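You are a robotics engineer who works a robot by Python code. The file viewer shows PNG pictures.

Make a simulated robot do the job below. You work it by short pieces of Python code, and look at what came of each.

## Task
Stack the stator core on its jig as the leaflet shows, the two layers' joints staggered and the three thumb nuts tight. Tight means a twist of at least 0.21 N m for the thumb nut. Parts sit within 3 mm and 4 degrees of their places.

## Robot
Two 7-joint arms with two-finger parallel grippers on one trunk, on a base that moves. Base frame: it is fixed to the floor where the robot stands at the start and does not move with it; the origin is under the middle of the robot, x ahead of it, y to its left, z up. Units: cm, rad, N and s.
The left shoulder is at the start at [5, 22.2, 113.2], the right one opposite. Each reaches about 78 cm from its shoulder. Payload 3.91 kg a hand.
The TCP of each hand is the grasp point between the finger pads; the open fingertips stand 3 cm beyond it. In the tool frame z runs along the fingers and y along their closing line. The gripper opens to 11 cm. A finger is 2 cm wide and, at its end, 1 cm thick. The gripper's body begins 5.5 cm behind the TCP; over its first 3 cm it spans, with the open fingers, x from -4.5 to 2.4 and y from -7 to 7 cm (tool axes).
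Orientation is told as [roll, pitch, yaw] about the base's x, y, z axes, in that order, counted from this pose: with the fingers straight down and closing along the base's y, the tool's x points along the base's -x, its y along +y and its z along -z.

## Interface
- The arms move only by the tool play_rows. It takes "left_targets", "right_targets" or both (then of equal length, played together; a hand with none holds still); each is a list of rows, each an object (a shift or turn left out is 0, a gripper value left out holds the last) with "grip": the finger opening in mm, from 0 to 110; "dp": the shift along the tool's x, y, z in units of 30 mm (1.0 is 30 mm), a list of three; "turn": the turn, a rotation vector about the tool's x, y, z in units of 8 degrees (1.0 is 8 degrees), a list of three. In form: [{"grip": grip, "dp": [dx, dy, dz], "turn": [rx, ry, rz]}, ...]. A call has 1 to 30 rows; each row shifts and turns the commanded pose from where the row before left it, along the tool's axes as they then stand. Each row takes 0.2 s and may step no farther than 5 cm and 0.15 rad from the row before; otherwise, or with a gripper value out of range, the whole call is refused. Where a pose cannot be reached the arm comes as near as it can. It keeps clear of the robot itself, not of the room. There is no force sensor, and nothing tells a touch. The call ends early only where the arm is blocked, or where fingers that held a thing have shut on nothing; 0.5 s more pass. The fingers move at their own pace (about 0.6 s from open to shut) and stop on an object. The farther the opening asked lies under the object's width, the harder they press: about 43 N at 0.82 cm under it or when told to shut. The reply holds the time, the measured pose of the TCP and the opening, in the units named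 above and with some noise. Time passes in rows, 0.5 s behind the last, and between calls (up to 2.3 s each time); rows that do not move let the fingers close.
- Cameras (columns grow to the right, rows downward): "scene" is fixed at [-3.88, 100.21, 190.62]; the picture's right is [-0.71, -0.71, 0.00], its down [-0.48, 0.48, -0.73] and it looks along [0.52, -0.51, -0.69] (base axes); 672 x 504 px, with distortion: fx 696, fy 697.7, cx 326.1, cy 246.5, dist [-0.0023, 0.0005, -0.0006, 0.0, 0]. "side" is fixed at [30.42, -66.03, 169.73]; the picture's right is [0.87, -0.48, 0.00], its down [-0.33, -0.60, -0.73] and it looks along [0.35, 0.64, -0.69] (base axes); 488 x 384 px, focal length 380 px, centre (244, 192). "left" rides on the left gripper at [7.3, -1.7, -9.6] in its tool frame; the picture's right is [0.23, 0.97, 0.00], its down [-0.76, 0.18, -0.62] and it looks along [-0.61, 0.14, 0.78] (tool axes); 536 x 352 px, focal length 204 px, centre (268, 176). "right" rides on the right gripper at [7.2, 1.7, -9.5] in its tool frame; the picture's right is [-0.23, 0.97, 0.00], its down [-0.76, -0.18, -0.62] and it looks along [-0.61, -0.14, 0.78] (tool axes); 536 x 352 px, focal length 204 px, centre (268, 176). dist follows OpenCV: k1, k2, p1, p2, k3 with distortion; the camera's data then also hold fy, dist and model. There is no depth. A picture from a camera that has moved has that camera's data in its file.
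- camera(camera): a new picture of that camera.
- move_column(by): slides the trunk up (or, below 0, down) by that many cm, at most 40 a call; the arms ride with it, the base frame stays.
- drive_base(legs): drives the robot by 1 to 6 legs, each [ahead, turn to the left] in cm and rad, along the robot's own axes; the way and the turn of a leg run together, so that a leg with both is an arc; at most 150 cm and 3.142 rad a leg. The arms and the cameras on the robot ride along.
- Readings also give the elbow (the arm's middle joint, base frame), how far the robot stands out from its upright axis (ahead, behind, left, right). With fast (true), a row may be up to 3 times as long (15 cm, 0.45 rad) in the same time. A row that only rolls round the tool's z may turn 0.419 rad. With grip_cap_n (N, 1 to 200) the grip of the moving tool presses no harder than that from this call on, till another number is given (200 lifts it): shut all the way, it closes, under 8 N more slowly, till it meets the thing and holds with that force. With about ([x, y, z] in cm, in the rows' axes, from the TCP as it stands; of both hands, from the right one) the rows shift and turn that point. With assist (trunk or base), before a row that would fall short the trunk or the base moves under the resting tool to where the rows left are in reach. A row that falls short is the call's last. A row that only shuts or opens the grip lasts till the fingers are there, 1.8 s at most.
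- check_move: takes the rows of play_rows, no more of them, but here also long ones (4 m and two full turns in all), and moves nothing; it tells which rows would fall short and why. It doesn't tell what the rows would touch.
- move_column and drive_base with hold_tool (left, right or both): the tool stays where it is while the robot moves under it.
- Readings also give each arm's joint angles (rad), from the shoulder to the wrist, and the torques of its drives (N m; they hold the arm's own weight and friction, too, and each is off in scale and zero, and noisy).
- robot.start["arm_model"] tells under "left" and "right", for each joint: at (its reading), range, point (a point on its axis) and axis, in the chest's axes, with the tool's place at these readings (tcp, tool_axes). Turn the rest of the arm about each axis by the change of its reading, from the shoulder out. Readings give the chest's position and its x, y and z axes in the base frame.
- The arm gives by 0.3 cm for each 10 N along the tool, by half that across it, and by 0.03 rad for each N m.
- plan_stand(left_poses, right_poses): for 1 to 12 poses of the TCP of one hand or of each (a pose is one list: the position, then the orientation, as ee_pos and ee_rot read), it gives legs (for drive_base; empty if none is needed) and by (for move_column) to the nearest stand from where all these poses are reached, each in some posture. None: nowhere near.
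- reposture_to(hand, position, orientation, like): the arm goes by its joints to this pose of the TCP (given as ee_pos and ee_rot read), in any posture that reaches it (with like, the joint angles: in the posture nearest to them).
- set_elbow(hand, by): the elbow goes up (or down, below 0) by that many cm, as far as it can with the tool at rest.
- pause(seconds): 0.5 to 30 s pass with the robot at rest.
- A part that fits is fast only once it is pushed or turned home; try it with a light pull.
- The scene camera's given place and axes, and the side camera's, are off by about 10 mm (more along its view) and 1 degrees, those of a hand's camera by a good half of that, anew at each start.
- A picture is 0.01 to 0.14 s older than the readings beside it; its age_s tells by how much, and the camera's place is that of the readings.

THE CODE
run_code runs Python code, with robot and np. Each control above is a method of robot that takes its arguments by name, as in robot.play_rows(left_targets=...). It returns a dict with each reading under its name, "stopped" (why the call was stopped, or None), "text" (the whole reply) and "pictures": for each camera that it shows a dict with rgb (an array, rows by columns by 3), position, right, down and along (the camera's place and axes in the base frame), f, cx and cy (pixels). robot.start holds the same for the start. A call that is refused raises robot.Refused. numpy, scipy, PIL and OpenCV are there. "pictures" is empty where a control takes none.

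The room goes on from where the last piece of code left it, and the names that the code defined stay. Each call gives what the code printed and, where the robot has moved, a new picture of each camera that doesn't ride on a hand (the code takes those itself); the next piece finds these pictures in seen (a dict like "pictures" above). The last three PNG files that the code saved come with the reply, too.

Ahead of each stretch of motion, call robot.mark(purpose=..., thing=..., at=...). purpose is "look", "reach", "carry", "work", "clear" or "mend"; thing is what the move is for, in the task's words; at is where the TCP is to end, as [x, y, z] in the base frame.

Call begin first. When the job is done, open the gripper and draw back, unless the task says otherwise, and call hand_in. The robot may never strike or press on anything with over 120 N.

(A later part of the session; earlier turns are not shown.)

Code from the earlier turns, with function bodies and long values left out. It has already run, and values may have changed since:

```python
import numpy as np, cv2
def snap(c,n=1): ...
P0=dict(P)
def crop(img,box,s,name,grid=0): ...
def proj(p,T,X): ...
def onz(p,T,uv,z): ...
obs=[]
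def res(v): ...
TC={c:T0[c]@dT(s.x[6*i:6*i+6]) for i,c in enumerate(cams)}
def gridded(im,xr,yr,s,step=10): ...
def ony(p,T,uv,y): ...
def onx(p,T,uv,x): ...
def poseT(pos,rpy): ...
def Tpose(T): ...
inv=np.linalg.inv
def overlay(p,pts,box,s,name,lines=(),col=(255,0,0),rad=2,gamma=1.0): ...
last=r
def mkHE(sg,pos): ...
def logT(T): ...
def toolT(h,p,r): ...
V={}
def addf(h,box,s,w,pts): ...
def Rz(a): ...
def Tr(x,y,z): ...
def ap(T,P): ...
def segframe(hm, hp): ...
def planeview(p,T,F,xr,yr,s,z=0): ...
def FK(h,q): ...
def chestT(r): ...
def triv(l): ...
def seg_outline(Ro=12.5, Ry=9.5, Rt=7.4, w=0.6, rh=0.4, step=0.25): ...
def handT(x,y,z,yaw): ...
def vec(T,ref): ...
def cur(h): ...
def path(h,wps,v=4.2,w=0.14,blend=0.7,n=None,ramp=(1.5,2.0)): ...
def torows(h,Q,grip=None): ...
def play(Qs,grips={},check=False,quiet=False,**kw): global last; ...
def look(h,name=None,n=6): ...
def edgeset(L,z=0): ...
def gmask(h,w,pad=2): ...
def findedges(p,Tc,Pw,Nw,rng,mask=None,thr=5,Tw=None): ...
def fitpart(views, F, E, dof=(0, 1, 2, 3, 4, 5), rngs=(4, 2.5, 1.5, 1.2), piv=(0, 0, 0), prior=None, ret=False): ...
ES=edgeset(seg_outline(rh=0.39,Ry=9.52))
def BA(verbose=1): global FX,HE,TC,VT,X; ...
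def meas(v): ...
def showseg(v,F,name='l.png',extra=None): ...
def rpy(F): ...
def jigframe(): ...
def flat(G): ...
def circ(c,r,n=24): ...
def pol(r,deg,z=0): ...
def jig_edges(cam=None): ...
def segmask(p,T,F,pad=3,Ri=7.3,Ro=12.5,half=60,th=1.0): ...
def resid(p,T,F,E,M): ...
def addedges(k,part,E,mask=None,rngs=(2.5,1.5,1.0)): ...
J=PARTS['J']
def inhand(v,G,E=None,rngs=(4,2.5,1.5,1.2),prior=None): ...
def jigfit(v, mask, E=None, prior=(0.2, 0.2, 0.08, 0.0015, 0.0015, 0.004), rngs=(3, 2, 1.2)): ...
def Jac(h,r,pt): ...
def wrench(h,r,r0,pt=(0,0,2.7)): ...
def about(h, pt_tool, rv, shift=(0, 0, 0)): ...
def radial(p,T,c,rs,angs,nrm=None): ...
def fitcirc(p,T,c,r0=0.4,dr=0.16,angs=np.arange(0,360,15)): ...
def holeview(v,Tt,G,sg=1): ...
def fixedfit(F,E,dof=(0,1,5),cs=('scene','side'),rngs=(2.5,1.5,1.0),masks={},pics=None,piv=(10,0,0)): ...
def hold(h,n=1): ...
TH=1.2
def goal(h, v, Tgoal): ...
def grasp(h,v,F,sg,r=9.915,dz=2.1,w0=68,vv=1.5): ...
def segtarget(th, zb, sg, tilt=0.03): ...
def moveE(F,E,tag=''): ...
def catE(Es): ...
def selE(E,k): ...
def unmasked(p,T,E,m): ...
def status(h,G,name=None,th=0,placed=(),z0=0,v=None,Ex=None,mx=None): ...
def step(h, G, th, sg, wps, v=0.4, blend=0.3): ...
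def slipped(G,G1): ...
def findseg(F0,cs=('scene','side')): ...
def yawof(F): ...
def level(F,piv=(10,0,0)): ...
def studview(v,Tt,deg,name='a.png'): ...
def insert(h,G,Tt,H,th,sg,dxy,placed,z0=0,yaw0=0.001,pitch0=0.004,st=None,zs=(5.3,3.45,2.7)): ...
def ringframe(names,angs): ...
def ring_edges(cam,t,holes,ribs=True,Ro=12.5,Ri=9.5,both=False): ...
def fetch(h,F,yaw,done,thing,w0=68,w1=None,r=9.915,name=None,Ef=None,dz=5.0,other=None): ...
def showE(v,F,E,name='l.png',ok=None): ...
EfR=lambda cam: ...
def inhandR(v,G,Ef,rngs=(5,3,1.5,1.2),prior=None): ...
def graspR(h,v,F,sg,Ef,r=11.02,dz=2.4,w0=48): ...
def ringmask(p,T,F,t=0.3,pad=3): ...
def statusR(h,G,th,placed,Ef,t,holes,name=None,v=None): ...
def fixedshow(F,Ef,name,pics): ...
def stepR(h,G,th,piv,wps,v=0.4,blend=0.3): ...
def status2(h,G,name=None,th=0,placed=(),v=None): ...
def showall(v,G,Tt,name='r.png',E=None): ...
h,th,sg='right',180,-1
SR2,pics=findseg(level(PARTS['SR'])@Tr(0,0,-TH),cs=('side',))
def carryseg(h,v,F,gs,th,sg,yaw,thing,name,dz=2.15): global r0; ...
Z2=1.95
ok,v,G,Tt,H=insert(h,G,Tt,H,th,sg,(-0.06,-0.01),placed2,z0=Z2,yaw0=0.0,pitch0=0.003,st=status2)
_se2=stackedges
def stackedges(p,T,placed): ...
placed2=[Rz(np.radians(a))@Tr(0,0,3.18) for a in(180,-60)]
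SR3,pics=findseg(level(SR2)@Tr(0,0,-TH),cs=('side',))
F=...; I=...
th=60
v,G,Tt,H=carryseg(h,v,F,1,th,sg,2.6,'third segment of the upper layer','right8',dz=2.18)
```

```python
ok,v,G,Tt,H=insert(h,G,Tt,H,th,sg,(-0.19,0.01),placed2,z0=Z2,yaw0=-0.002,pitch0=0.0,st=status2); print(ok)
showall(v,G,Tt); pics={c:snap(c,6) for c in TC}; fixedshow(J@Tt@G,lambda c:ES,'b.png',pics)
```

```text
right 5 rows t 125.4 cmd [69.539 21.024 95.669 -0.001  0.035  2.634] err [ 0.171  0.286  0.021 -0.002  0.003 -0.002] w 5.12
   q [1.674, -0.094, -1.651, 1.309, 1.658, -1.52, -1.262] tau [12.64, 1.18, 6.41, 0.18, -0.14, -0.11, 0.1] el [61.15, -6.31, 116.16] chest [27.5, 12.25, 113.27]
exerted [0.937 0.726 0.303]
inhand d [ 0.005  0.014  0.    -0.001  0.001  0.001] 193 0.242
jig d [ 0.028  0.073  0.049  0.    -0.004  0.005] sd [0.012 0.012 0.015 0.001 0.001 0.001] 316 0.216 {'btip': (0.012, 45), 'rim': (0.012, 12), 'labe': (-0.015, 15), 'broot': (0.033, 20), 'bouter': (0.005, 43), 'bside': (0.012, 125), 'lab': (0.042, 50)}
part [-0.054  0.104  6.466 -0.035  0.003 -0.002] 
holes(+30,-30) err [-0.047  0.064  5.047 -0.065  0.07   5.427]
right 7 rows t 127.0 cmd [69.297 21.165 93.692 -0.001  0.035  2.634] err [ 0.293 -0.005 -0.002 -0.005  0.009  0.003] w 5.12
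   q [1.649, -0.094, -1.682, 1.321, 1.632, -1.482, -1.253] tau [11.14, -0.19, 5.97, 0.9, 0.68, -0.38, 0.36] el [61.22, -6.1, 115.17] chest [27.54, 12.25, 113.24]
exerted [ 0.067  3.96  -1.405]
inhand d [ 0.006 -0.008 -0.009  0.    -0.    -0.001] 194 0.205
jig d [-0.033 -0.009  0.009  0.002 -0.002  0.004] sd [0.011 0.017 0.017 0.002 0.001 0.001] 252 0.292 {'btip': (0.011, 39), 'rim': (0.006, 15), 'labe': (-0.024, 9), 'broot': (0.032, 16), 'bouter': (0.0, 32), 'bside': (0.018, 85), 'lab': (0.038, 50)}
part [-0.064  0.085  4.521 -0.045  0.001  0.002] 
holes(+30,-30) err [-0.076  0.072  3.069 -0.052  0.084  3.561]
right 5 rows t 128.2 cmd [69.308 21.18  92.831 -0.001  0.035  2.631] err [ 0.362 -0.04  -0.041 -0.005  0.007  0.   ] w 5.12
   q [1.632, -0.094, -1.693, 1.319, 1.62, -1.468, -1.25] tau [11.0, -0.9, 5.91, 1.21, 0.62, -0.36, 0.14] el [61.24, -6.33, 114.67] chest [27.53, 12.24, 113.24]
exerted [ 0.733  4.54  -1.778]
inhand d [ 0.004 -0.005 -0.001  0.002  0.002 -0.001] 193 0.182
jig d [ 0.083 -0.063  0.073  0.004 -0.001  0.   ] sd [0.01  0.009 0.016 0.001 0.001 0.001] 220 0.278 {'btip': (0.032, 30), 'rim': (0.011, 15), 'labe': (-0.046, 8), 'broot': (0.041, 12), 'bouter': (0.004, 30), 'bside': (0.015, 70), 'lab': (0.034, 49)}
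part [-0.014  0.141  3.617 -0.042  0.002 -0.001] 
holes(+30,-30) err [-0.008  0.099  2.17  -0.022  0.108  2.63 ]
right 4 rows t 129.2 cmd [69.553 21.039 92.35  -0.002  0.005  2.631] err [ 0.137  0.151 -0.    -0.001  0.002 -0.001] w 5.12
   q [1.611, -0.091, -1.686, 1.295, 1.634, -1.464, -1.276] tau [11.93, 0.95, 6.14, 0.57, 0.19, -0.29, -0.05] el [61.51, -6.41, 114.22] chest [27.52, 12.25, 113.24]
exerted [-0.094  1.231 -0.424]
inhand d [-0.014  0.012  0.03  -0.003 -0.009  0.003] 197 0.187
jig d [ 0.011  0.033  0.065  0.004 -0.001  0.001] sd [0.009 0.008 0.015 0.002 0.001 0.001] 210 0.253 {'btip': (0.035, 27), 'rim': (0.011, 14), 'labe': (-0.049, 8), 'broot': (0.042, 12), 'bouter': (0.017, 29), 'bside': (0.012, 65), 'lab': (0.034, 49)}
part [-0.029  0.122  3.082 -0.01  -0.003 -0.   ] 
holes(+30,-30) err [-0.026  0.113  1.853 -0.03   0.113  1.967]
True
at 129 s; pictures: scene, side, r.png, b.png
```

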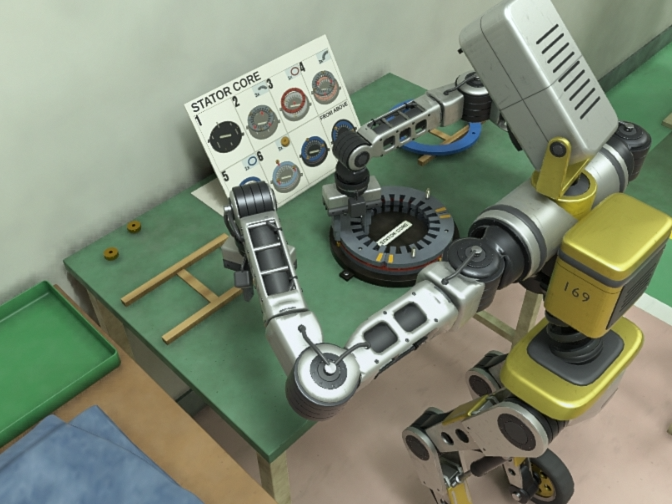

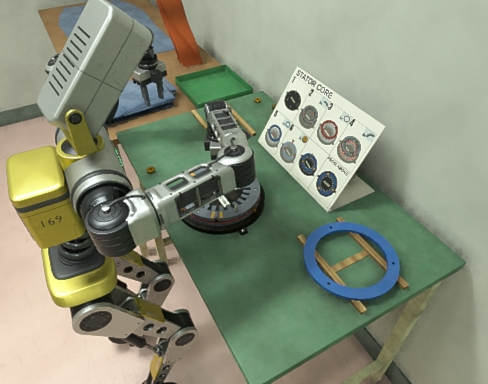

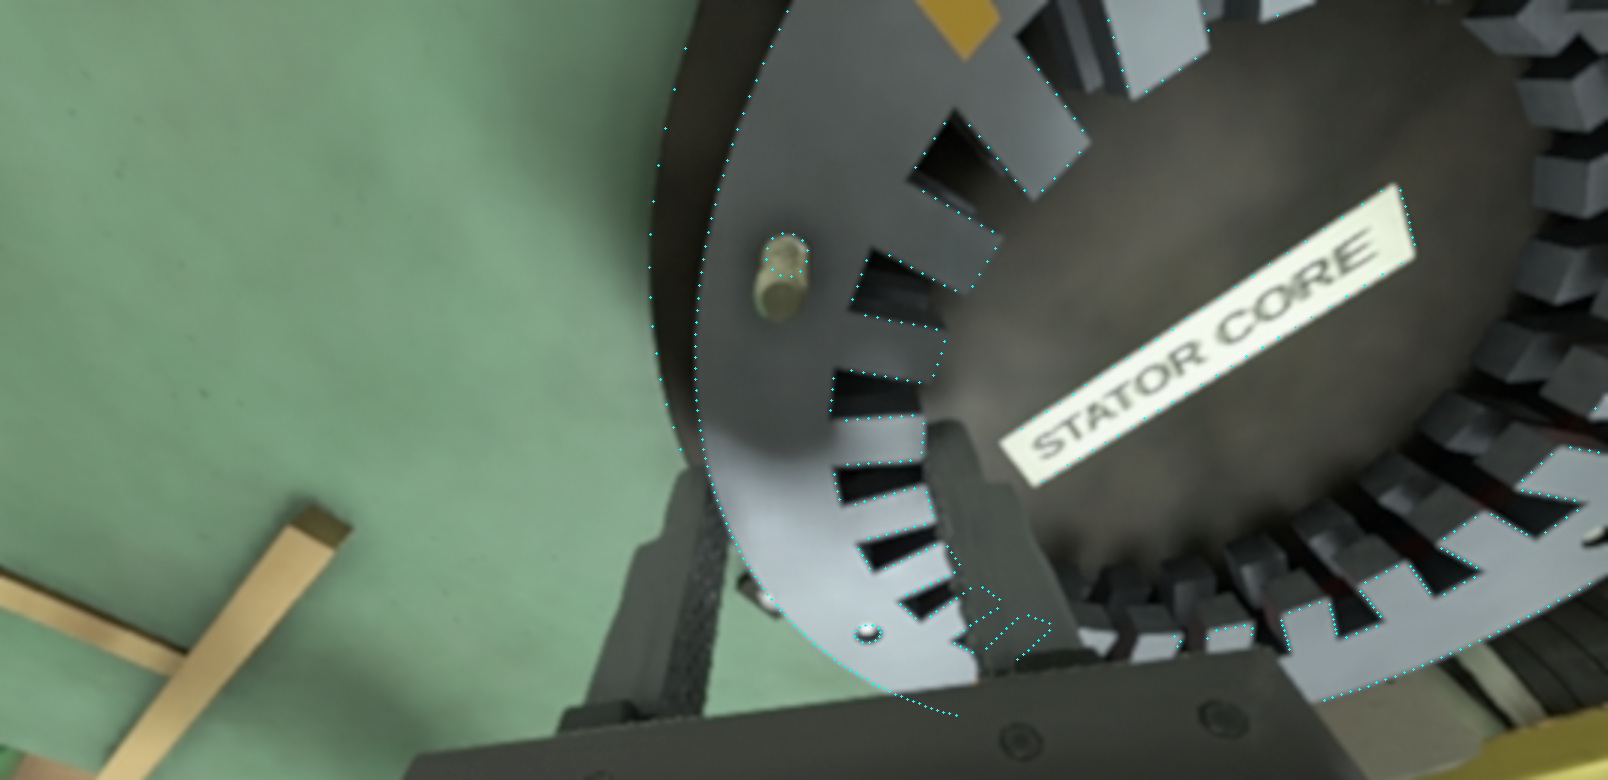

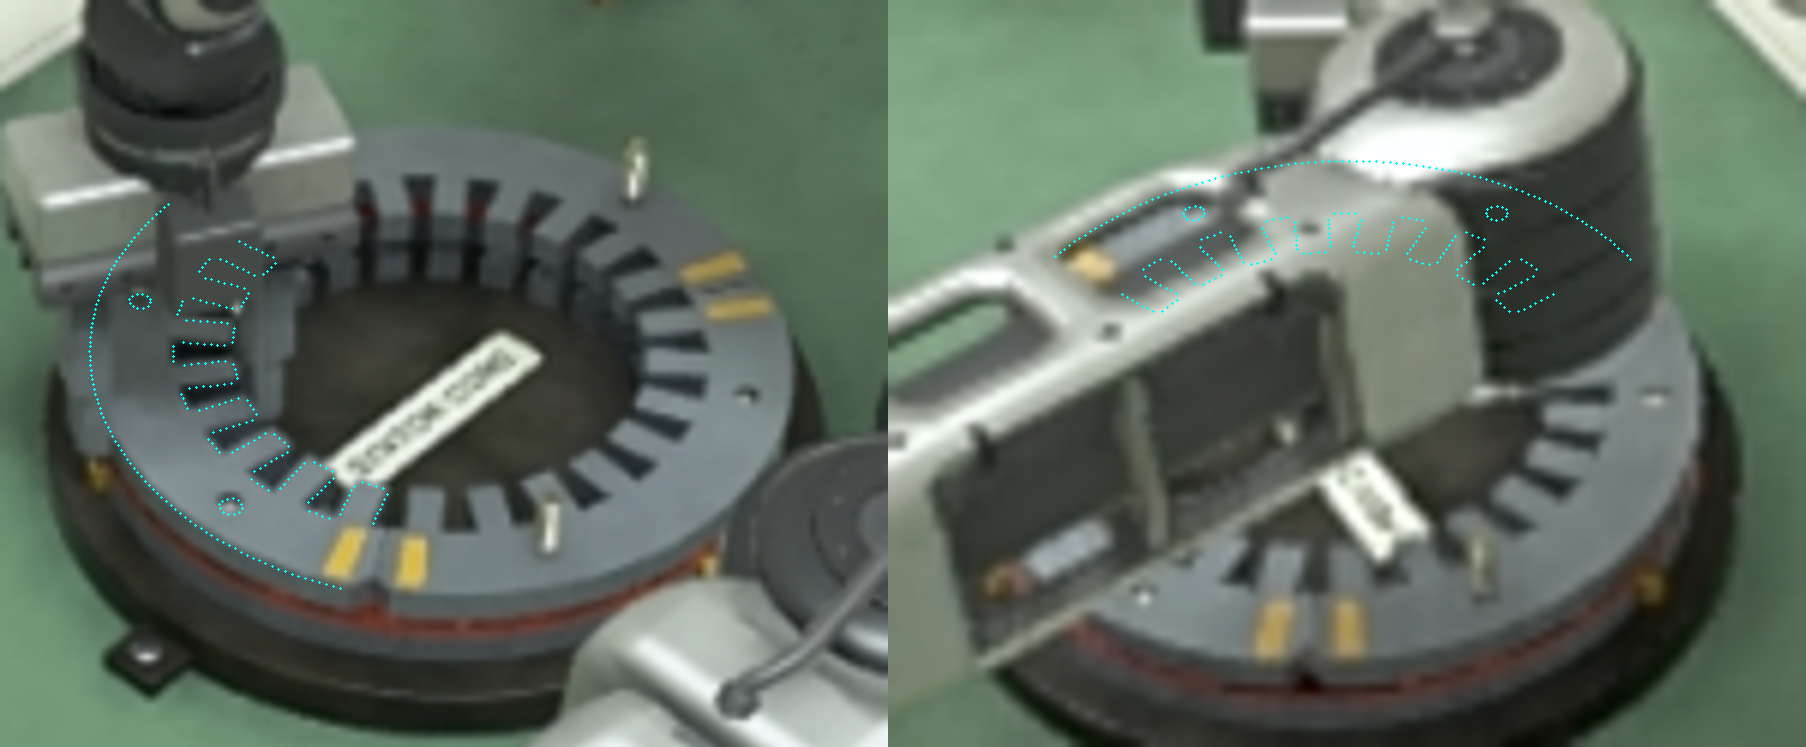

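```python
HB=[-25,95,215]
RB=ringframe(['u0','u1','u2'],HB); print(rpy(RB),np.degrees(yawof(RB)))
TB=1.1
EfB=lambda cam: ring_edges(cam,TB,HB,ribs=False,Ri=9.55)
for k in ['right3','right5']:
    vv=V[k]; T=vv['T']@HE['right']; E=ring_edges((inv(RB)@T)[:3,3],TB,HB,ribs=False,Ri=9.55,both=True)
    F,I=fitpart([(vv['p'],T,gmask('right',vv['w']))],RB,E,prior=[.2,.2,.1,.001,.001,.01]); print(I['x'],resid(vv['p'],T,F,E,I['M'][0]))
g=ap(RB,[11,0,0])[0]; c=cur(h); pre=np.array([g[0],g[1],g[2]+2,0,0,yawof(RB)+np.pi/2])
print(play({h:path(h,[np.r_[c[:2],100,0,0,c[5]],np.r_[pre[:2],97,pre[3:]],pre])},check=True))
```

```text
[ 84.912 -25.922  87.347   0.      0.      1.831] 104.92173281376394
[-0.471 -0.127 -0.248 -0.     0.006  0.001] {'outbot': (-0.03, 56), 'inbot': (-0.071, 40), 'hole': (0.046, 16), 'intop': (0.009, 57), 'outtop': (-0.04, 44), 'increase': (0.01, 38), 'outcrease': (0.034, 56)}
[ 0.017 -0.401 -0.309 -0.01  -0.     0.002] {'outbot': (-0.025, 53), 'inbot': (-0.047, 30), 'hole': (0.043, 16), 'intop': (0.005, 50), 'outtop': (0.023, 39), 'increase': (0.023, 29), 'outcrease': (0.02, 51)}
every row is in reach
at 129 s; pictures: scene, side
```

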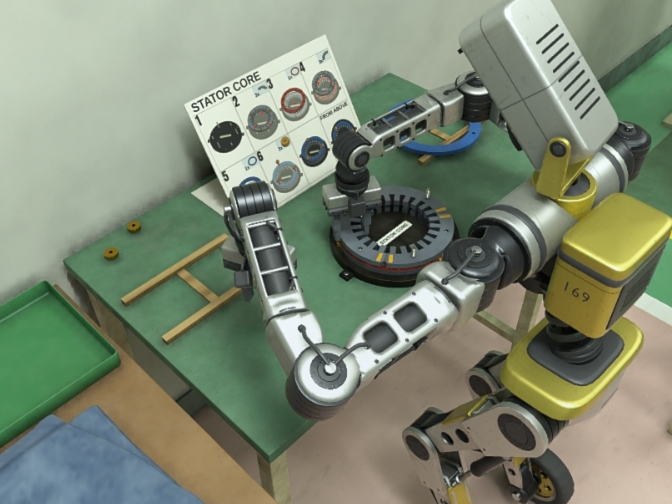

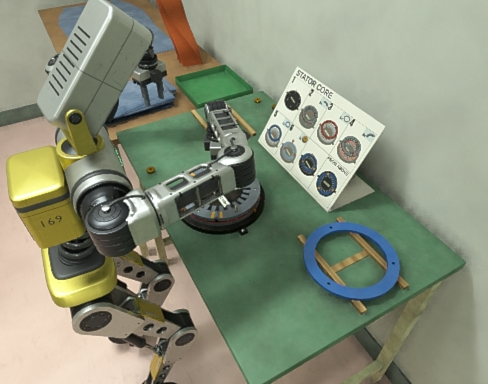

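```python
TB=1.0
EfB=lambda cam: ring_edges(cam,TB,HB,ribs=False,Ri=9.58,both=True)
v,F,I=fetch('right',RB@Tr(0,0,-0.1),yawof(RB)+np.pi/2,'third segment of the upper layer','blue clamp ring',w1=50,r=11,name='right9',Ef=EfB)
showE(v,F,v['E'],'r.png',ok=I['M'][0][0]); print(rpy(F))
pics={c:snap(c,6) for c in TC}
placed2=[Rz(np.radians(a))@Tr(0,0,3.18) for a in(180,-60,60)]
for Fp in placed2:
    Ff,If=fitpart([(pics['scene'],TC['scene'],None)],J@Fp,ES,dof=(2,3),piv=pol(11,0),rngs=(1.5,1)); print(If['x'],If['mad'])
crop(pics['scene']['rgb'],(320,170,470,295),7,'a.png')
```

```text
right 15 rows t 133.4 cmd [ 82.179 -15.293  92.247   0.002   0.      3.402] err [ 0.261  0.063 -0.207 -0.003  0.003  0.004] w 5.0
   q [1.576, 0.653, -1.656, 1.185, 1.606, -1.492, -2.904] tau [11.45, 0.39, 4.77, 0.4, -0.08, -0.06, 0.04] el [56.25, -27.33, 113.03] chest [27.46, 12.24, 113.24]
[-0.03   0.037 -0.062  0.001 -0.001  0.   ] 319 0.20395748440493208 {'outbot': (-0.024, 14), 'inbot': (-0.037, 68), 'hole': (0.011, 25), 'intop': (0.001, 41), 'outtop': (0.014, 79), 'increase': (0.039, 72), 'outcrease': (0.009, 14)}
[ 84.888 -25.96   87.174   0.001  -0.001   1.832]
[ 0.056 -0.002] 0.11886434238079253
[0.027 0.   ] 0.10964241128342607
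[-0.039  0.003] 0.13253507693418065
at 133 s; pictures: scene, side, r.png, a.png
```

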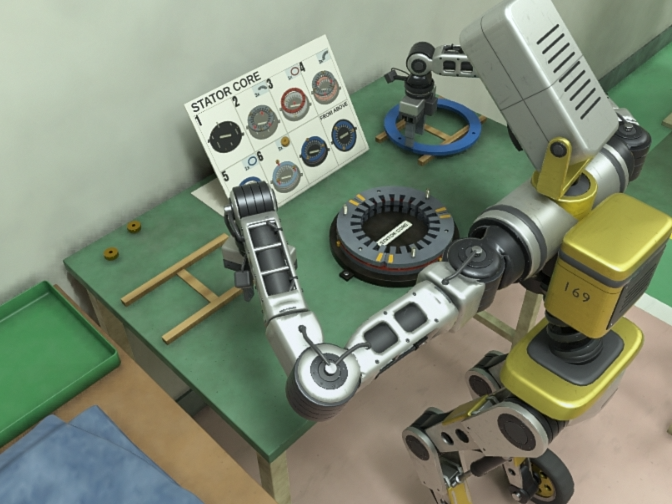

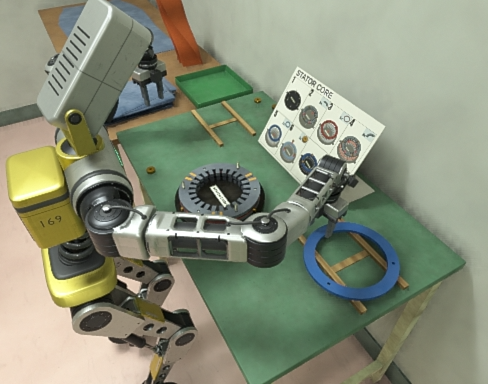

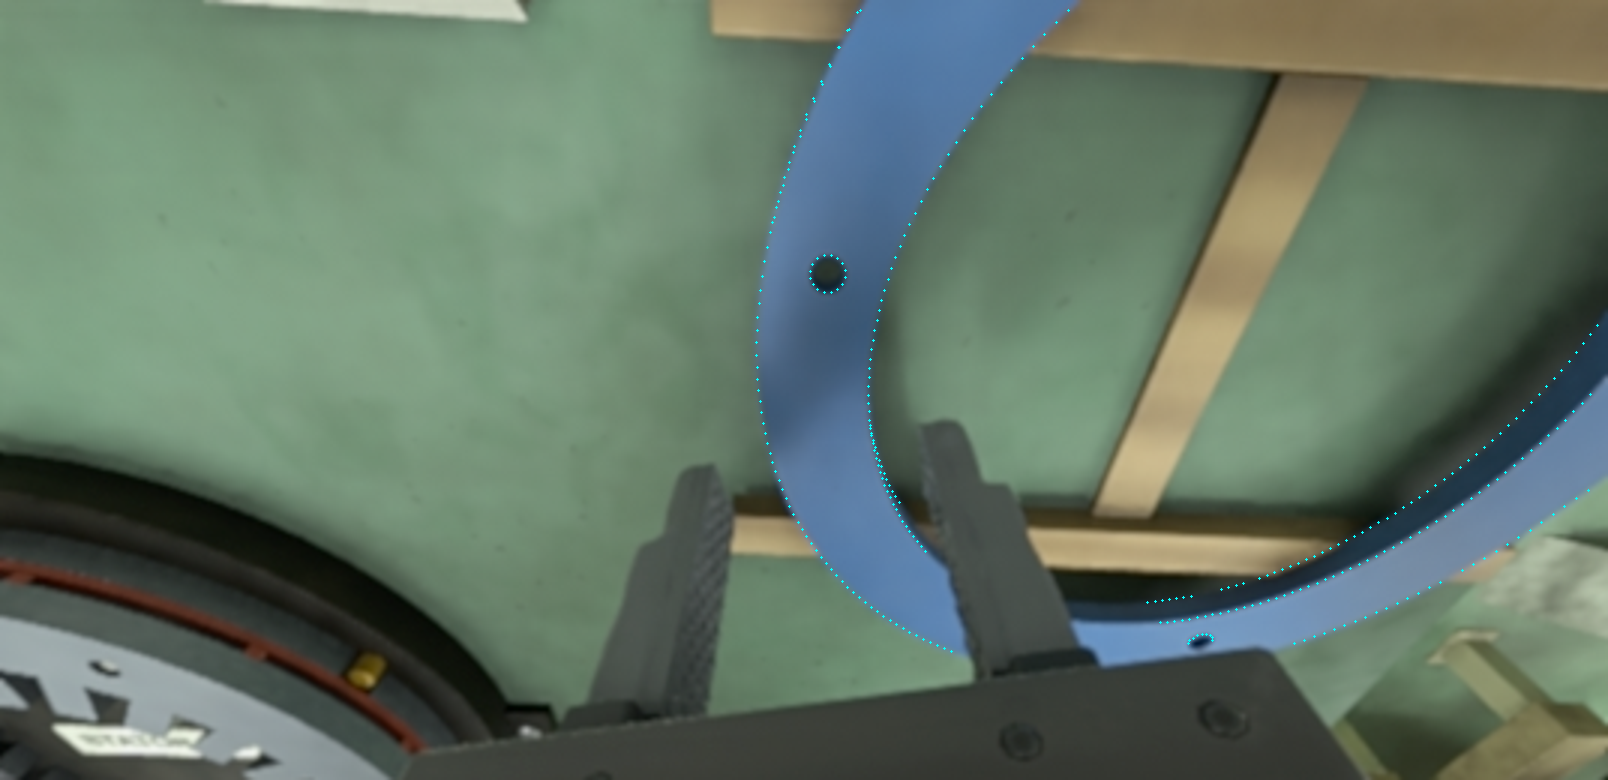

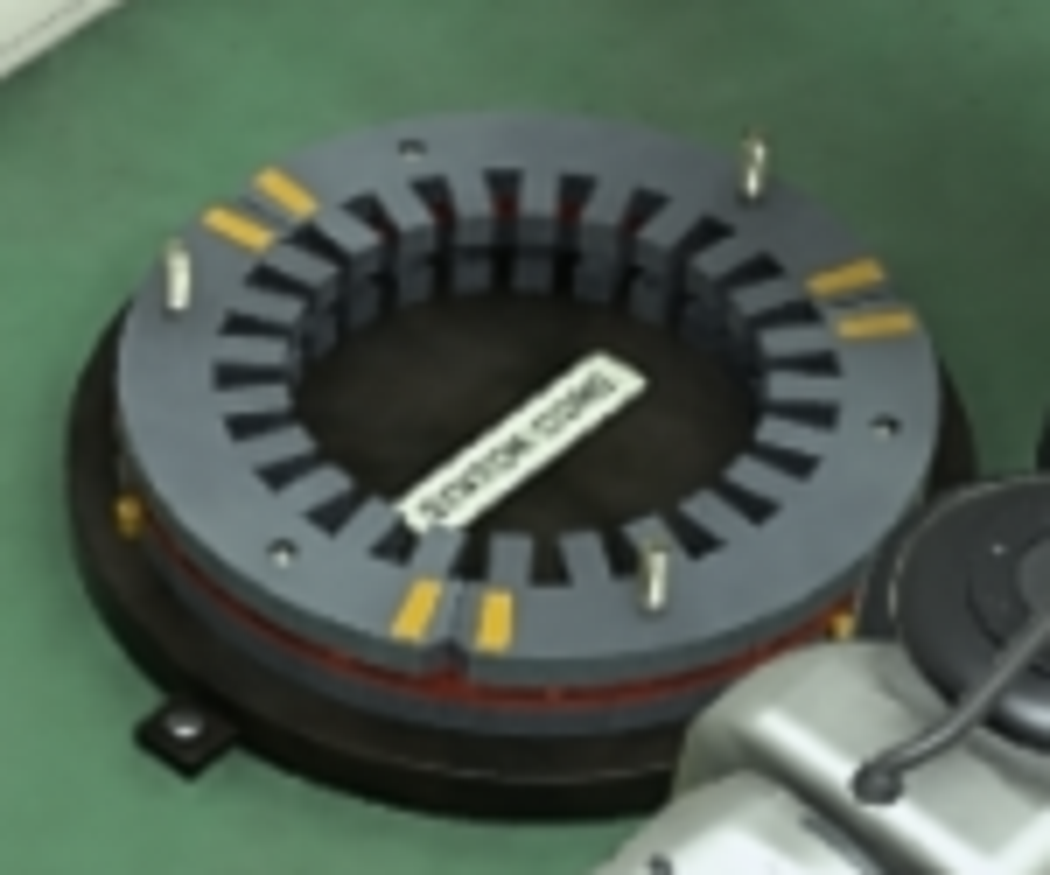

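```python
RB=F
v,G=graspR(h,v,F,1,EfB,dz=2.08,w0=50); rg=last; Grest=G; print('at rest',rpy(v['T']@G))
if abs(v['w']-2.9)<0.2:
    robot.mark(purpose='carry',thing='blue clamp ring',at=[71.3,21.5,93.2])
    play({h:path(h,[cur(h)+[0,0,2.5,0,0,0]],v=0.9)}); print('load',wrench(h,last,rg))
    v=look(h,'right10'); G=inhandR(v,G,EfB); print(rpy(v['T']@G))
showE(v,v['T']@G,v['Er'],'r.png',ok=v['okr'])
```

```text
right 5 rows t 135.4 cmd [ 81.849 -15.345  89.423   0.003  -0.003   3.399] err [ 0.261  0.005 -0.143 -0.003 -0.001  0.003] w 2.94
   q [1.524, 0.654, -1.662, 1.19, 1.58, -1.449, -2.892] tau [11.81, 0.87, 4.65, 0.9, -0.03, -0.01, 0.07] el [56.32, -27.41, 111.91] chest [27.46, 12.23, 113.24]
inhand d [ 0.003 -0.033  0.042  0.004 -0.001  0.001] sd [0.006 0.01  0.019 0.001 0.001 0.001] 188 0.159 {'outbot': (-0.005, 11), 'inbot': (-0.063, 35), 'hole': (0.007, 16), 'intop': (0.003, 31), 'outtop': (0.01, 55), 'increase': (0.047, 29), 'outcrease': (0.016, 11)}
grip point in tool [-0.002 -0.037  2.094]
at rest [ 84.926 -25.947  87.201   0.005  -0.002   1.832]
right 5 rows t 136.9 cmd [ 81.849 -15.345  91.923   0.003  -0.003   3.399] err [ 0.021  0.105  0.037 -0.004 -0.002  0.003] w 2.94
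   q [1.564, 0.667, -1.639, 1.21, 1.593, -1.506, -2.885] tau [13.69, -0.22, 5.46, 0.62, -0.51, -0.11, 0.13] el [56.05, -27.78, 112.66] chest [27.5, 12.21, 113.24]
load [ 2.318  1.04   3.403 -0.669  0.333 -0.054]
inhand d [ 0.001 -0.002 -0.025  0.001 -0.007 -0.004] sd [0.007 0.01  0.02  0.002 0.001 0.001] 191 0.165 {'outbot': (-0.006, 11), 'inbot': (-0.04, 37), 'hole': (-0.003, 16), 'intop': (-0.0, 31), 'outtop': (-0.004, 55), 'increase': (0.08, 30), 'outcrease': (0.012, 11)}
[ 84.735 -25.91   89.685   0.007  -0.012   1.827]
at 137 s; pictures: scene, side, r.png
```

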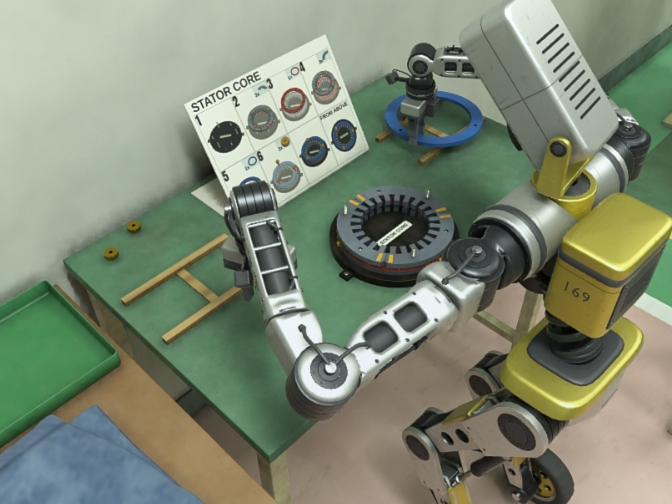

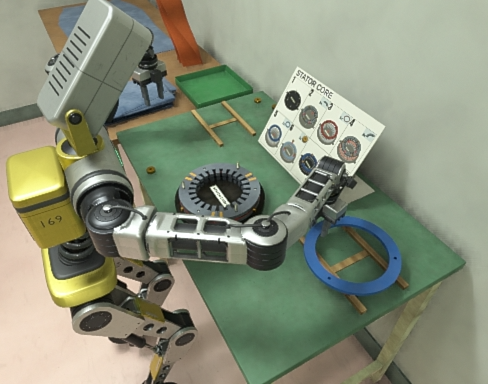

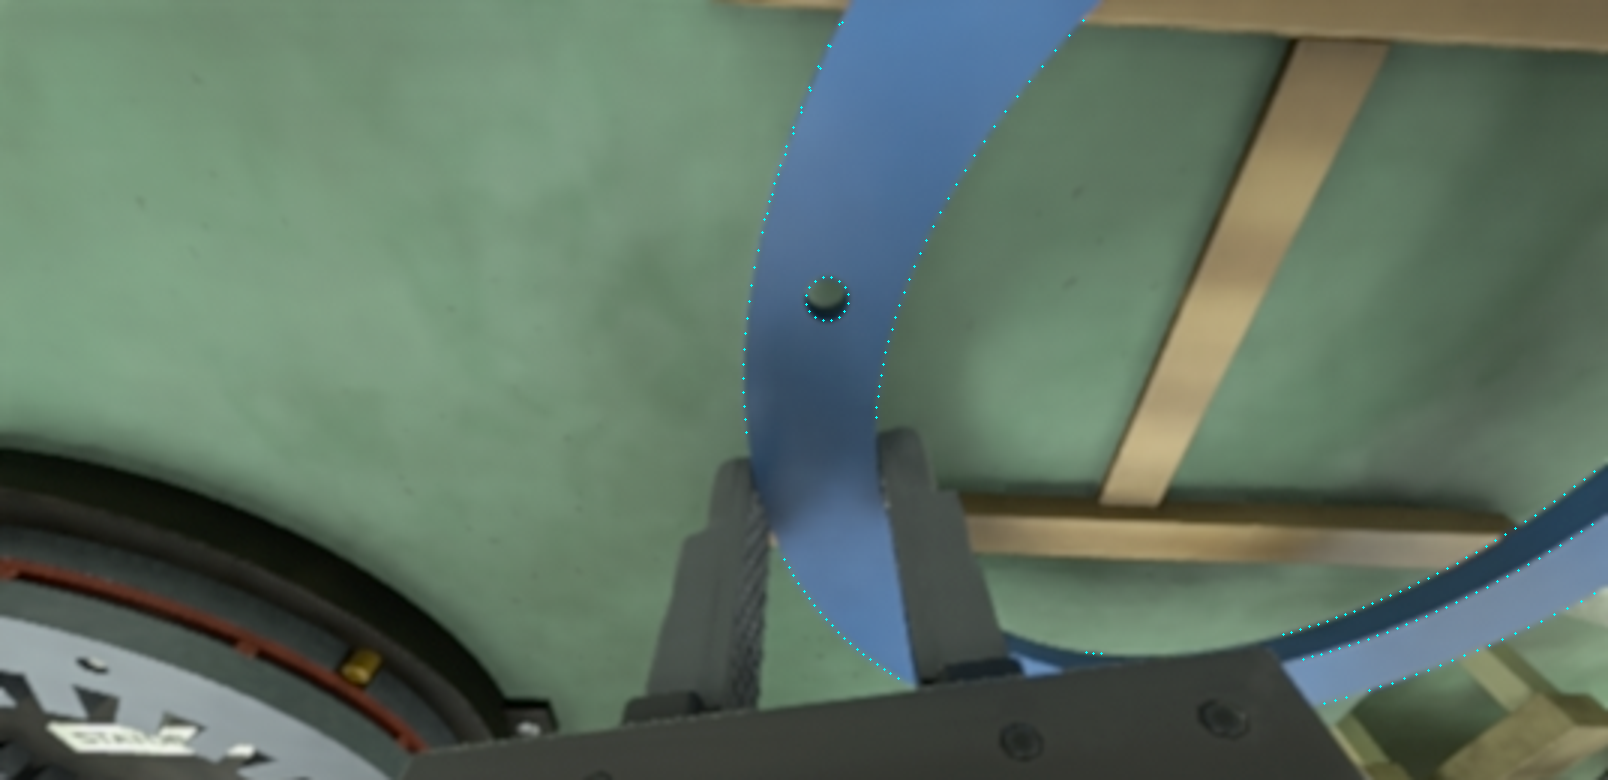

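```python
th=55; c=cur(h)
hov=vec(J@Rz(np.radians(th))@Tr(0,0,6.4+TB)@inv(G),2.5)+[-0.2,-0.1,0.05,0.004,0,0.003]; print(hov)
play({h:path(h,[np.r_[c[:2],98.5,c[3:]],hov+[0,0,2,0,0,0],hov],v=3.2,ramp=(3,3),blend=0.5)}); r0=last
def statusB(h,G,th,name=None,v=None):
    v=v or look(h,name); G1=inhandR(v,G,EfB,rngs=(3,1.5,1.2)); m=segmask(v['p'],HE[h],G1,Ri=9.55,half=180,th=TB); T=inv(J)@v['T']@HE[h]
    Tt=jigfit(v,m,stackedges(v['p'],T,placed2)); S=Rz(-np.radians(th))@Tt@G1; v['G']=G1; v['Tt']=Tt
    H=ap(S,[pol(11,a,-TB) for a in HB])-[pol(11,a,0) for a in HB]; print('part',rpy(S),'\nholes',HB,'\n',H)
    return v,G1,Tt,H
v,G,Tt,H=statusB(h,G,th,'right11')
pics={c:snap(c,6) for c in TC}; fixedshow(J@Tt@G,EfB,'b.png',pics)
showall(v,G,Tt,E=v['Er'][0][v['okr']]); studview(v,Tt,30)
def scenering(F,pics,dof=(0,1,5)):
    E=EfB((inv(F)@TC['scene'])[:3,3]); Ff,If=fitpart([(pics['scene'],TC['scene'],None)],F,E,dof=dof,rngs=(1.5,1)); print('scene',dof,If['x'],If['sd'],If['mad'])
scenering(J@Tt@G,pics)
```

```text
[71.051 21.418 96.527  0.015  0.002  2.535]
right 18 rows t 141.2 cmd [71.051 21.418 96.527  0.015  0.002  2.535] err [ 0.079  0.142 -0.007  0.001  0.004  0.005] w 2.94
   q [1.679, -0.136, -1.642, 1.175, 1.702, -1.552, -1.26] tau [11.74, 1.1, 5.5, 0.07, 0.12, -0.53, 0.07] el [60.88, -4.69, 116.33] chest [27.49, 12.23, 113.25]
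inhand d [-0.017  0.008  0.029  0.003 -0.007  0.007] sd [0.013 0.015 0.04  0.002 0.002 0.002] 191 0.304 {'outbot': (0.034, 12), 'inbot': (-0.033, 37), 'hole': (0.005, 16), 'intop': (0.004, 30), 'outtop': (-0.001, 53), 'increase': (0.063, 31), 'outcrease': (0.043, 12)}
jig d [-0.059 -0.024  0.036 -0.001 -0.001  0.005] sd [0.011 0.01  0.02  0.001 0.001 0.001] 441 0.312 {'btip': (0.013, 79), 'rim': (0.079, 13), 'labe': (0.004, 16), 'broot': (-0.034, 28), 'bouter': (-0.024, 61), 'bside': (0.021, 188), 'lab': (0.048, 50)}
part [-0.008 -0.045  7.418 -0.    -0.001  0.008] 
holes [-25, 95, 215] 
 [[ 0.031  0.038  6.432]
 [-0.098 -0.053  6.413]
 [ 0.046 -0.119  6.408]]
scene (0, 1, 5) [0.017 0.053 0.001] [0.007 0.009 0.002] 0.2563209508007517
at 141 s; pictures: scene, side, b.png, r.png, a.png
```

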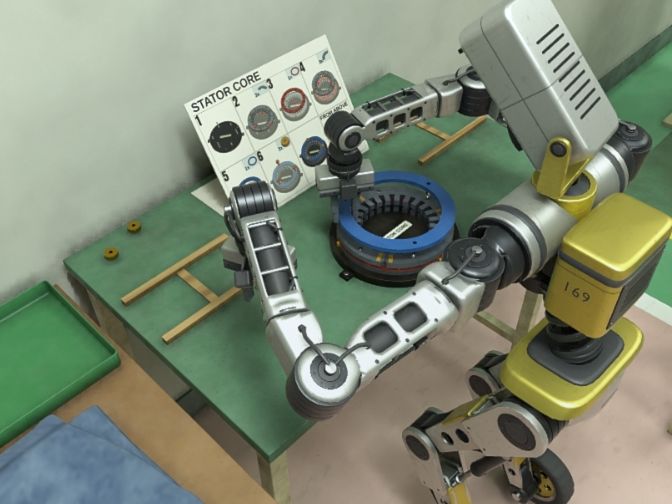

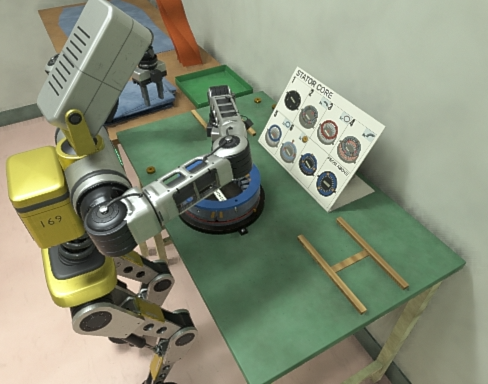

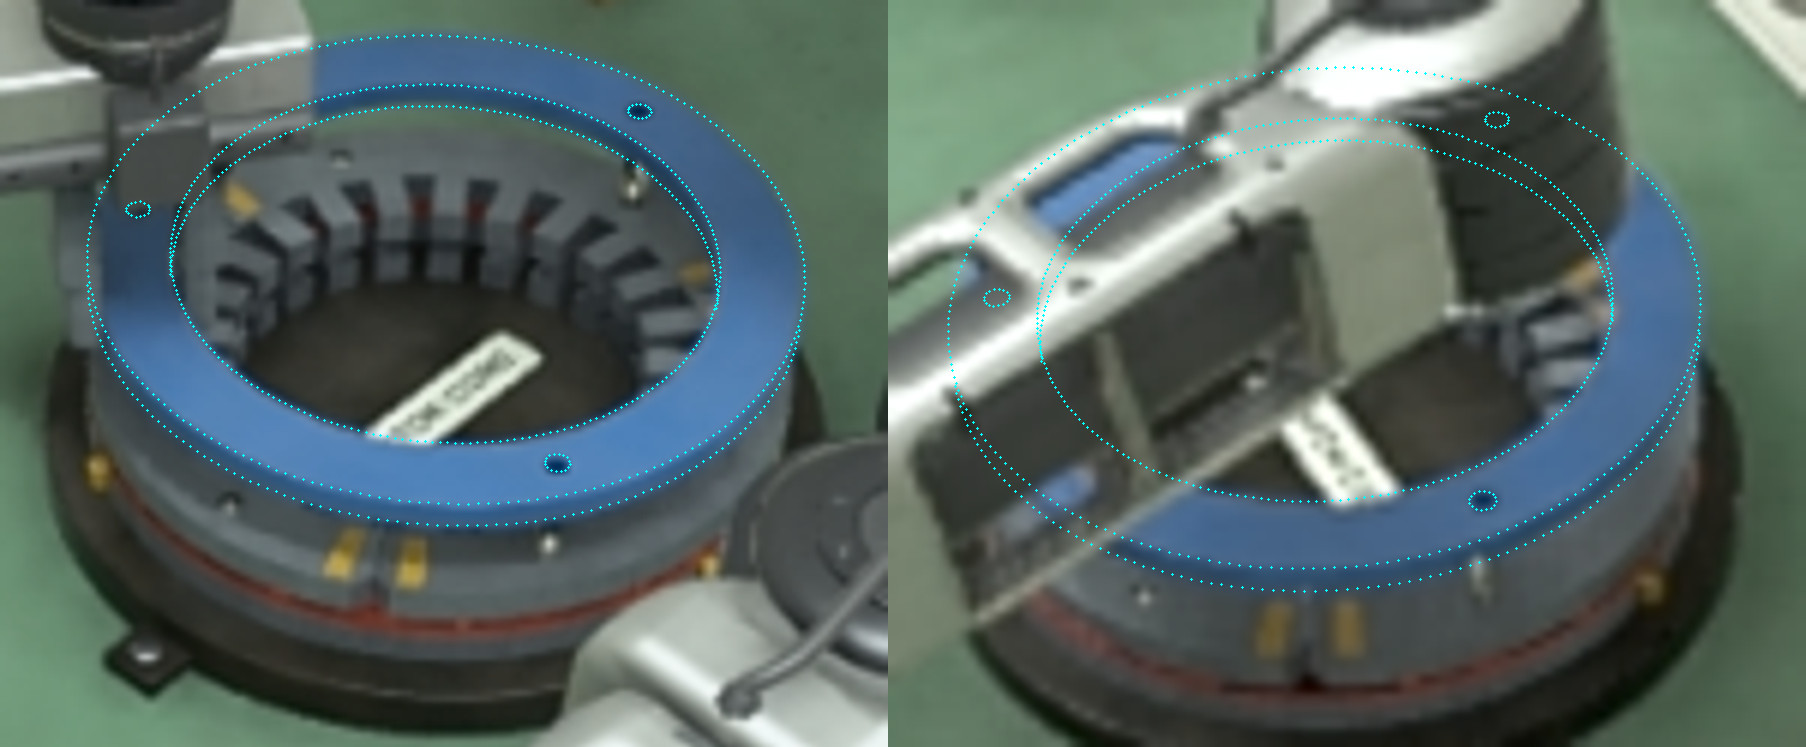

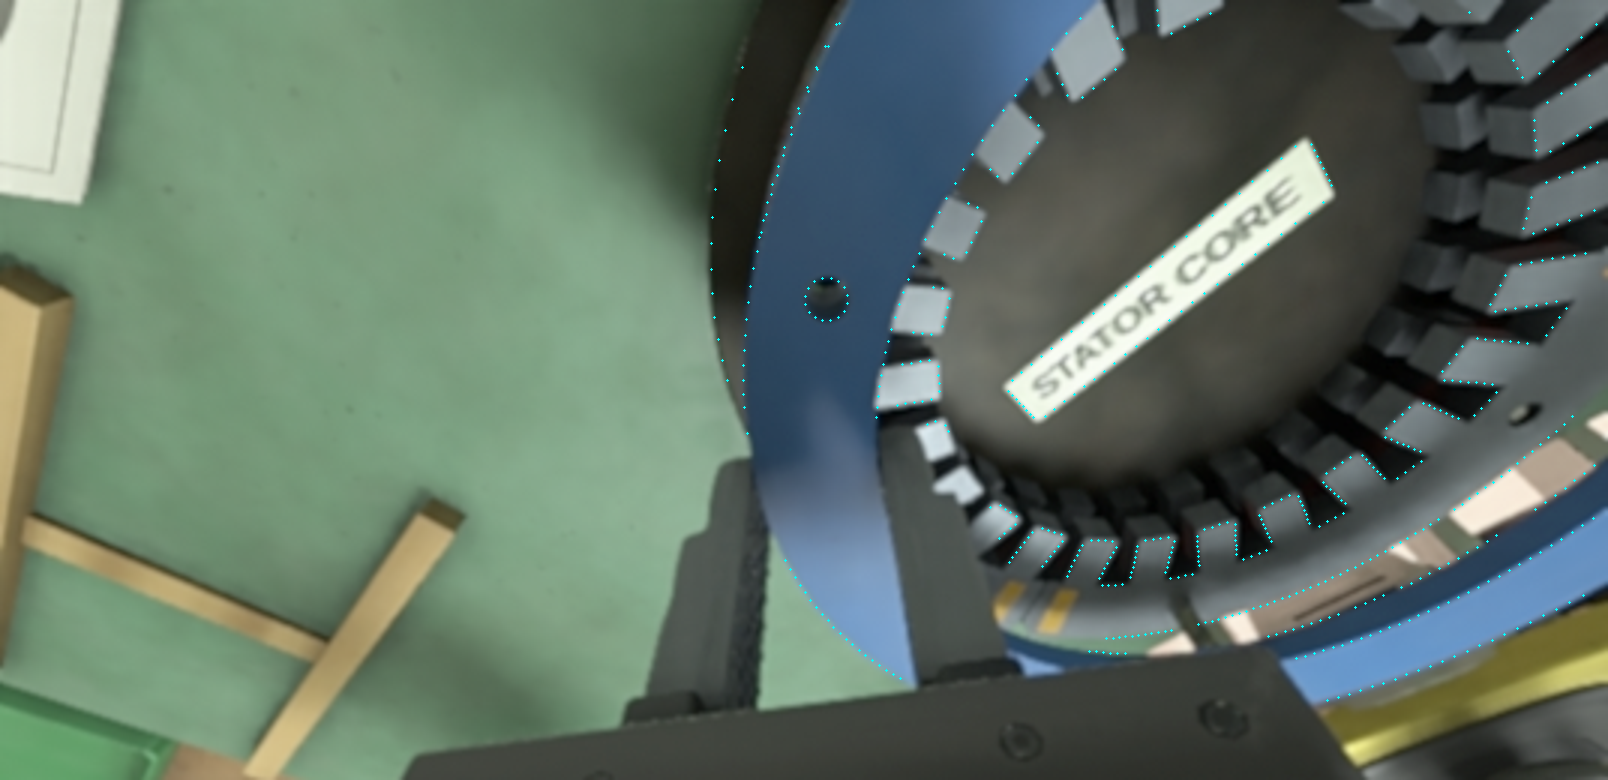

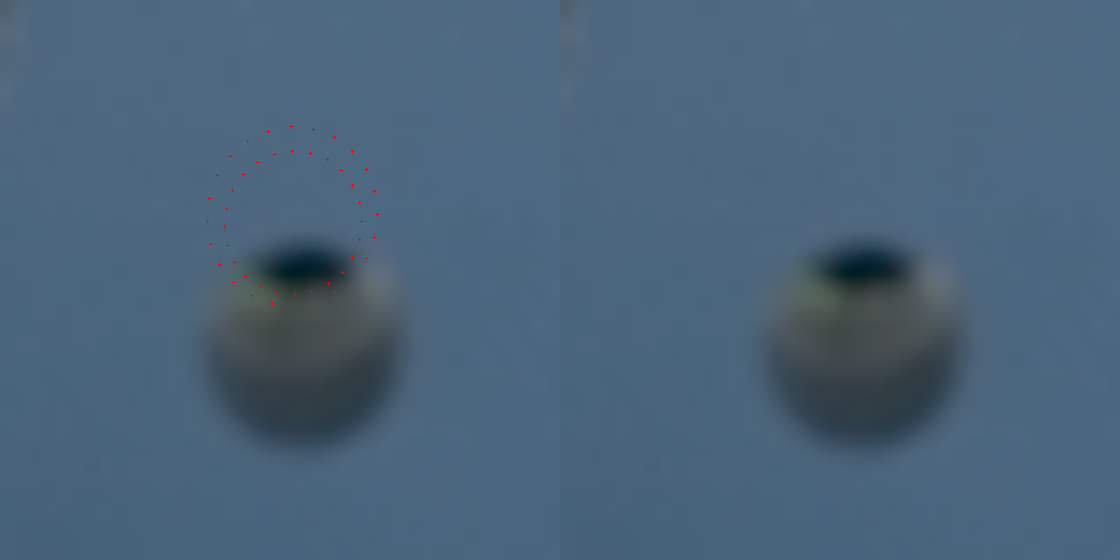

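```python
def darkblob(p,uv,r=3.5):
    im=p['rgb'].astype(float)[...,2]; uv=np.array(uv,float)
    for it in range(4):
        x0,y0=int(uv[0]),int(uv[1]); ys,xs=np.mgrid[y0-6:y0+7,x0-6:x0+7]; d=np.hypot(xs+.5-uv[0],(ys+.5-uv[1])*1.3); a=im[ys,xs]
        bg=np.median(a[(d>r)&(d<r+1.5)]); w=np.clip(bg-a-5,0,None)*(d<r)
        uv=np.array([((xs+.5)*w).sum(),((ys+.5)*w).sum()])/w.sum()
    return uv
def farholes(F,pics):
    Sf=J@Rz(np.radians(th))
    for c,a in[('scene',95),('scene',215),('side',215)]:
        Pw=ap(F,pol(11,a))[0]; uv=darkblob(pics[c],proj(pics[c],TC[c],Pw)[0],3.5 if c=='scene' else 2.8)
        print(c,a,(ap(inv(Sf),onz(pics[c],TC[c],uv,Pw[2]))[0]-pol(11,a))[:2])
farholes(J@Tt@G,pics)
Sf=J@Rz(np.radians(th))
for c,n,uv in obs:
    if c in TC and n in('s0','s240','s120'): print('stud',c,n,(ap(inv(Sf),onz(P0[c],TC[c],uv,92.7))[0]-pol(11,{'s0':215,'s240':95,'s120':-25}[n]))[:2])
```

```text
scene 95 [-0.017  0.081]
scene 215 [ 0.063 -0.097]
side 215 [ 0.057 -0.147]
stud scene s0 [0.055 0.06 ]
stud scene s120 [-0.089 -0.12 ]
stud scene s240 [-0.025 -0.168]
stud side s0 [0.302 0.005]
stud side s120 [-0.258  0.003]
stud side s240 [-0.203 -0.089]
at 141 s; pictures: none, as the robot has not moved
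```

```python
rv=[0,0,-0.004]; pv=pol(11,-25,-TB)
stepR(h,G,th,pv,[([-0.05,-0.01,-0.3],rv),([-0.05,-0.01,-1.15],rv)])
v,G1,Tt,H=statusB(h,G,th,'right12')
if H[:,2].max()<5.5:
    G=G1
    stepR(h,G,th,pv,[([0,0,3.25-H[:,2].mean()],[0,0,0])],v=0.45)
    v,G1,Tt,H=statusB(h,G,th,'right13')
pics={c:snap(c,6) for c in TC}; fixedshow(J@Tt@G1,EfB,'b.png',pics); scenering(J@Tt@G1,pics,(2,3,4))
showall(v,G1,Tt,E=v['Er'][0][v['okr']])
```

```text
right 5 rows t 142.3 cmd [71.045 21.384 95.377  0.015  0.002  2.531] err [ 0.095  0.096 -0.037 -0.004  0.002  0.   ] w 2.94
   q [1.658, -0.126, -1.651, 1.192, 1.686, -1.529, -1.246] tau [11.47, 0.55, 4.89, 0.39, 0.29, -0.75, 0.16] el [61.31, -5.44, 115.8] chest [27.51, 12.25, 113.25]
exerted [-0.687  1.139 -1.105] [-0.165  0.113 -0.087]
inhand d [-0.002 -0.032  0.046 -0.004  0.002 -0.001] sd [0.012 0.013 0.033 0.002 0.002 0.002] 193 0.293 {'outbot': (0.003, 11), 'inbot': (-0.037, 40), 'hole': (0.008, 15), 'intop': (0.003, 30), 'outtop': (-0.002, 54), 'increase': (0.102, 31), 'outcrease': (0.035, 12)}
jig d [-0.034  0.001  0.043  0.004 -0.003  0.004] sd [0.012 0.01  0.02  0.001 0.001 0.   ] 353 0.305 {'btip': (0.029, 75), 'rim': (0.024, 15), 'labe': (-0.004, 16), 'broot': (0.01, 26), 'bouter': (-0.054, 4), 'bside': (0.017, 161), 'lab': (0.046, 50)}
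part [-0.097 -0.002  6.309 -0.002 -0.001 -0.   ] 
holes [-25, 95, 215] 
 [[-0.096 -0.004  5.334]
 [-0.096 -0.004  5.284]
 [-0.096 -0.004  5.31 ]]
right 7 rows t 144.1 cmd [71.045 21.384 93.318  0.015  0.002  2.531] err [ 0.095  0.116 -0.008  0.003 -0.007  0.001] w 2.94
   q [1.618, -0.134, -1.67, 1.175, 1.663, -1.508, -1.255] tau [11.44, 1.06, 5.08, 0.78, 0.01, -0.52, 0.18] el [61.08, -4.97, 114.17] chest [27.52, 12.24, 113.24]
exerted [-1.822  1.315 -1.336] [-0.38  -0.417 -0.095]
inhand d [-0.005  0.03   0.057 -0.015 -0.008  0.004] sd [0.01  0.023 0.026 0.001 0.001 0.002] 195 0.236 {'outbot': (0.007, 12), 'inbot': (-0.016, 46), 'hole': (-0.006, 11), 'intop': (0.013, 30), 'outtop': (0.003, 55), 'increase': (0.104, 31), 'outcrease': (0.043, 10)}
jig d [-0.049 -0.058  0.156  0.01  -0.002  0.004] sd [0.01  0.008 0.014 0.001 0.001 0.   ] 269 0.268 {'btip': (0.029, 51), 'rim': (0.013, 15), 'labe': (-0.004, 16), 'bside': (0.007, 131), 'lab': (0.039, 50)}
part [-0.07   0.011  4.296 -0.013  0.003  0.005] 
holes [-25, 95, 215] 
 [[-0.049  0.051  3.322]
 [-0.13  -0.008  3.162]
 [-0.04  -0.048  3.404]]
scene (2, 3, 4) [ 0.009  0.003 -0.003] [0.006 0.001 0.001] 0.20466260587410892
at 144 s; pictures: scene, side, b.png, r.png
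```

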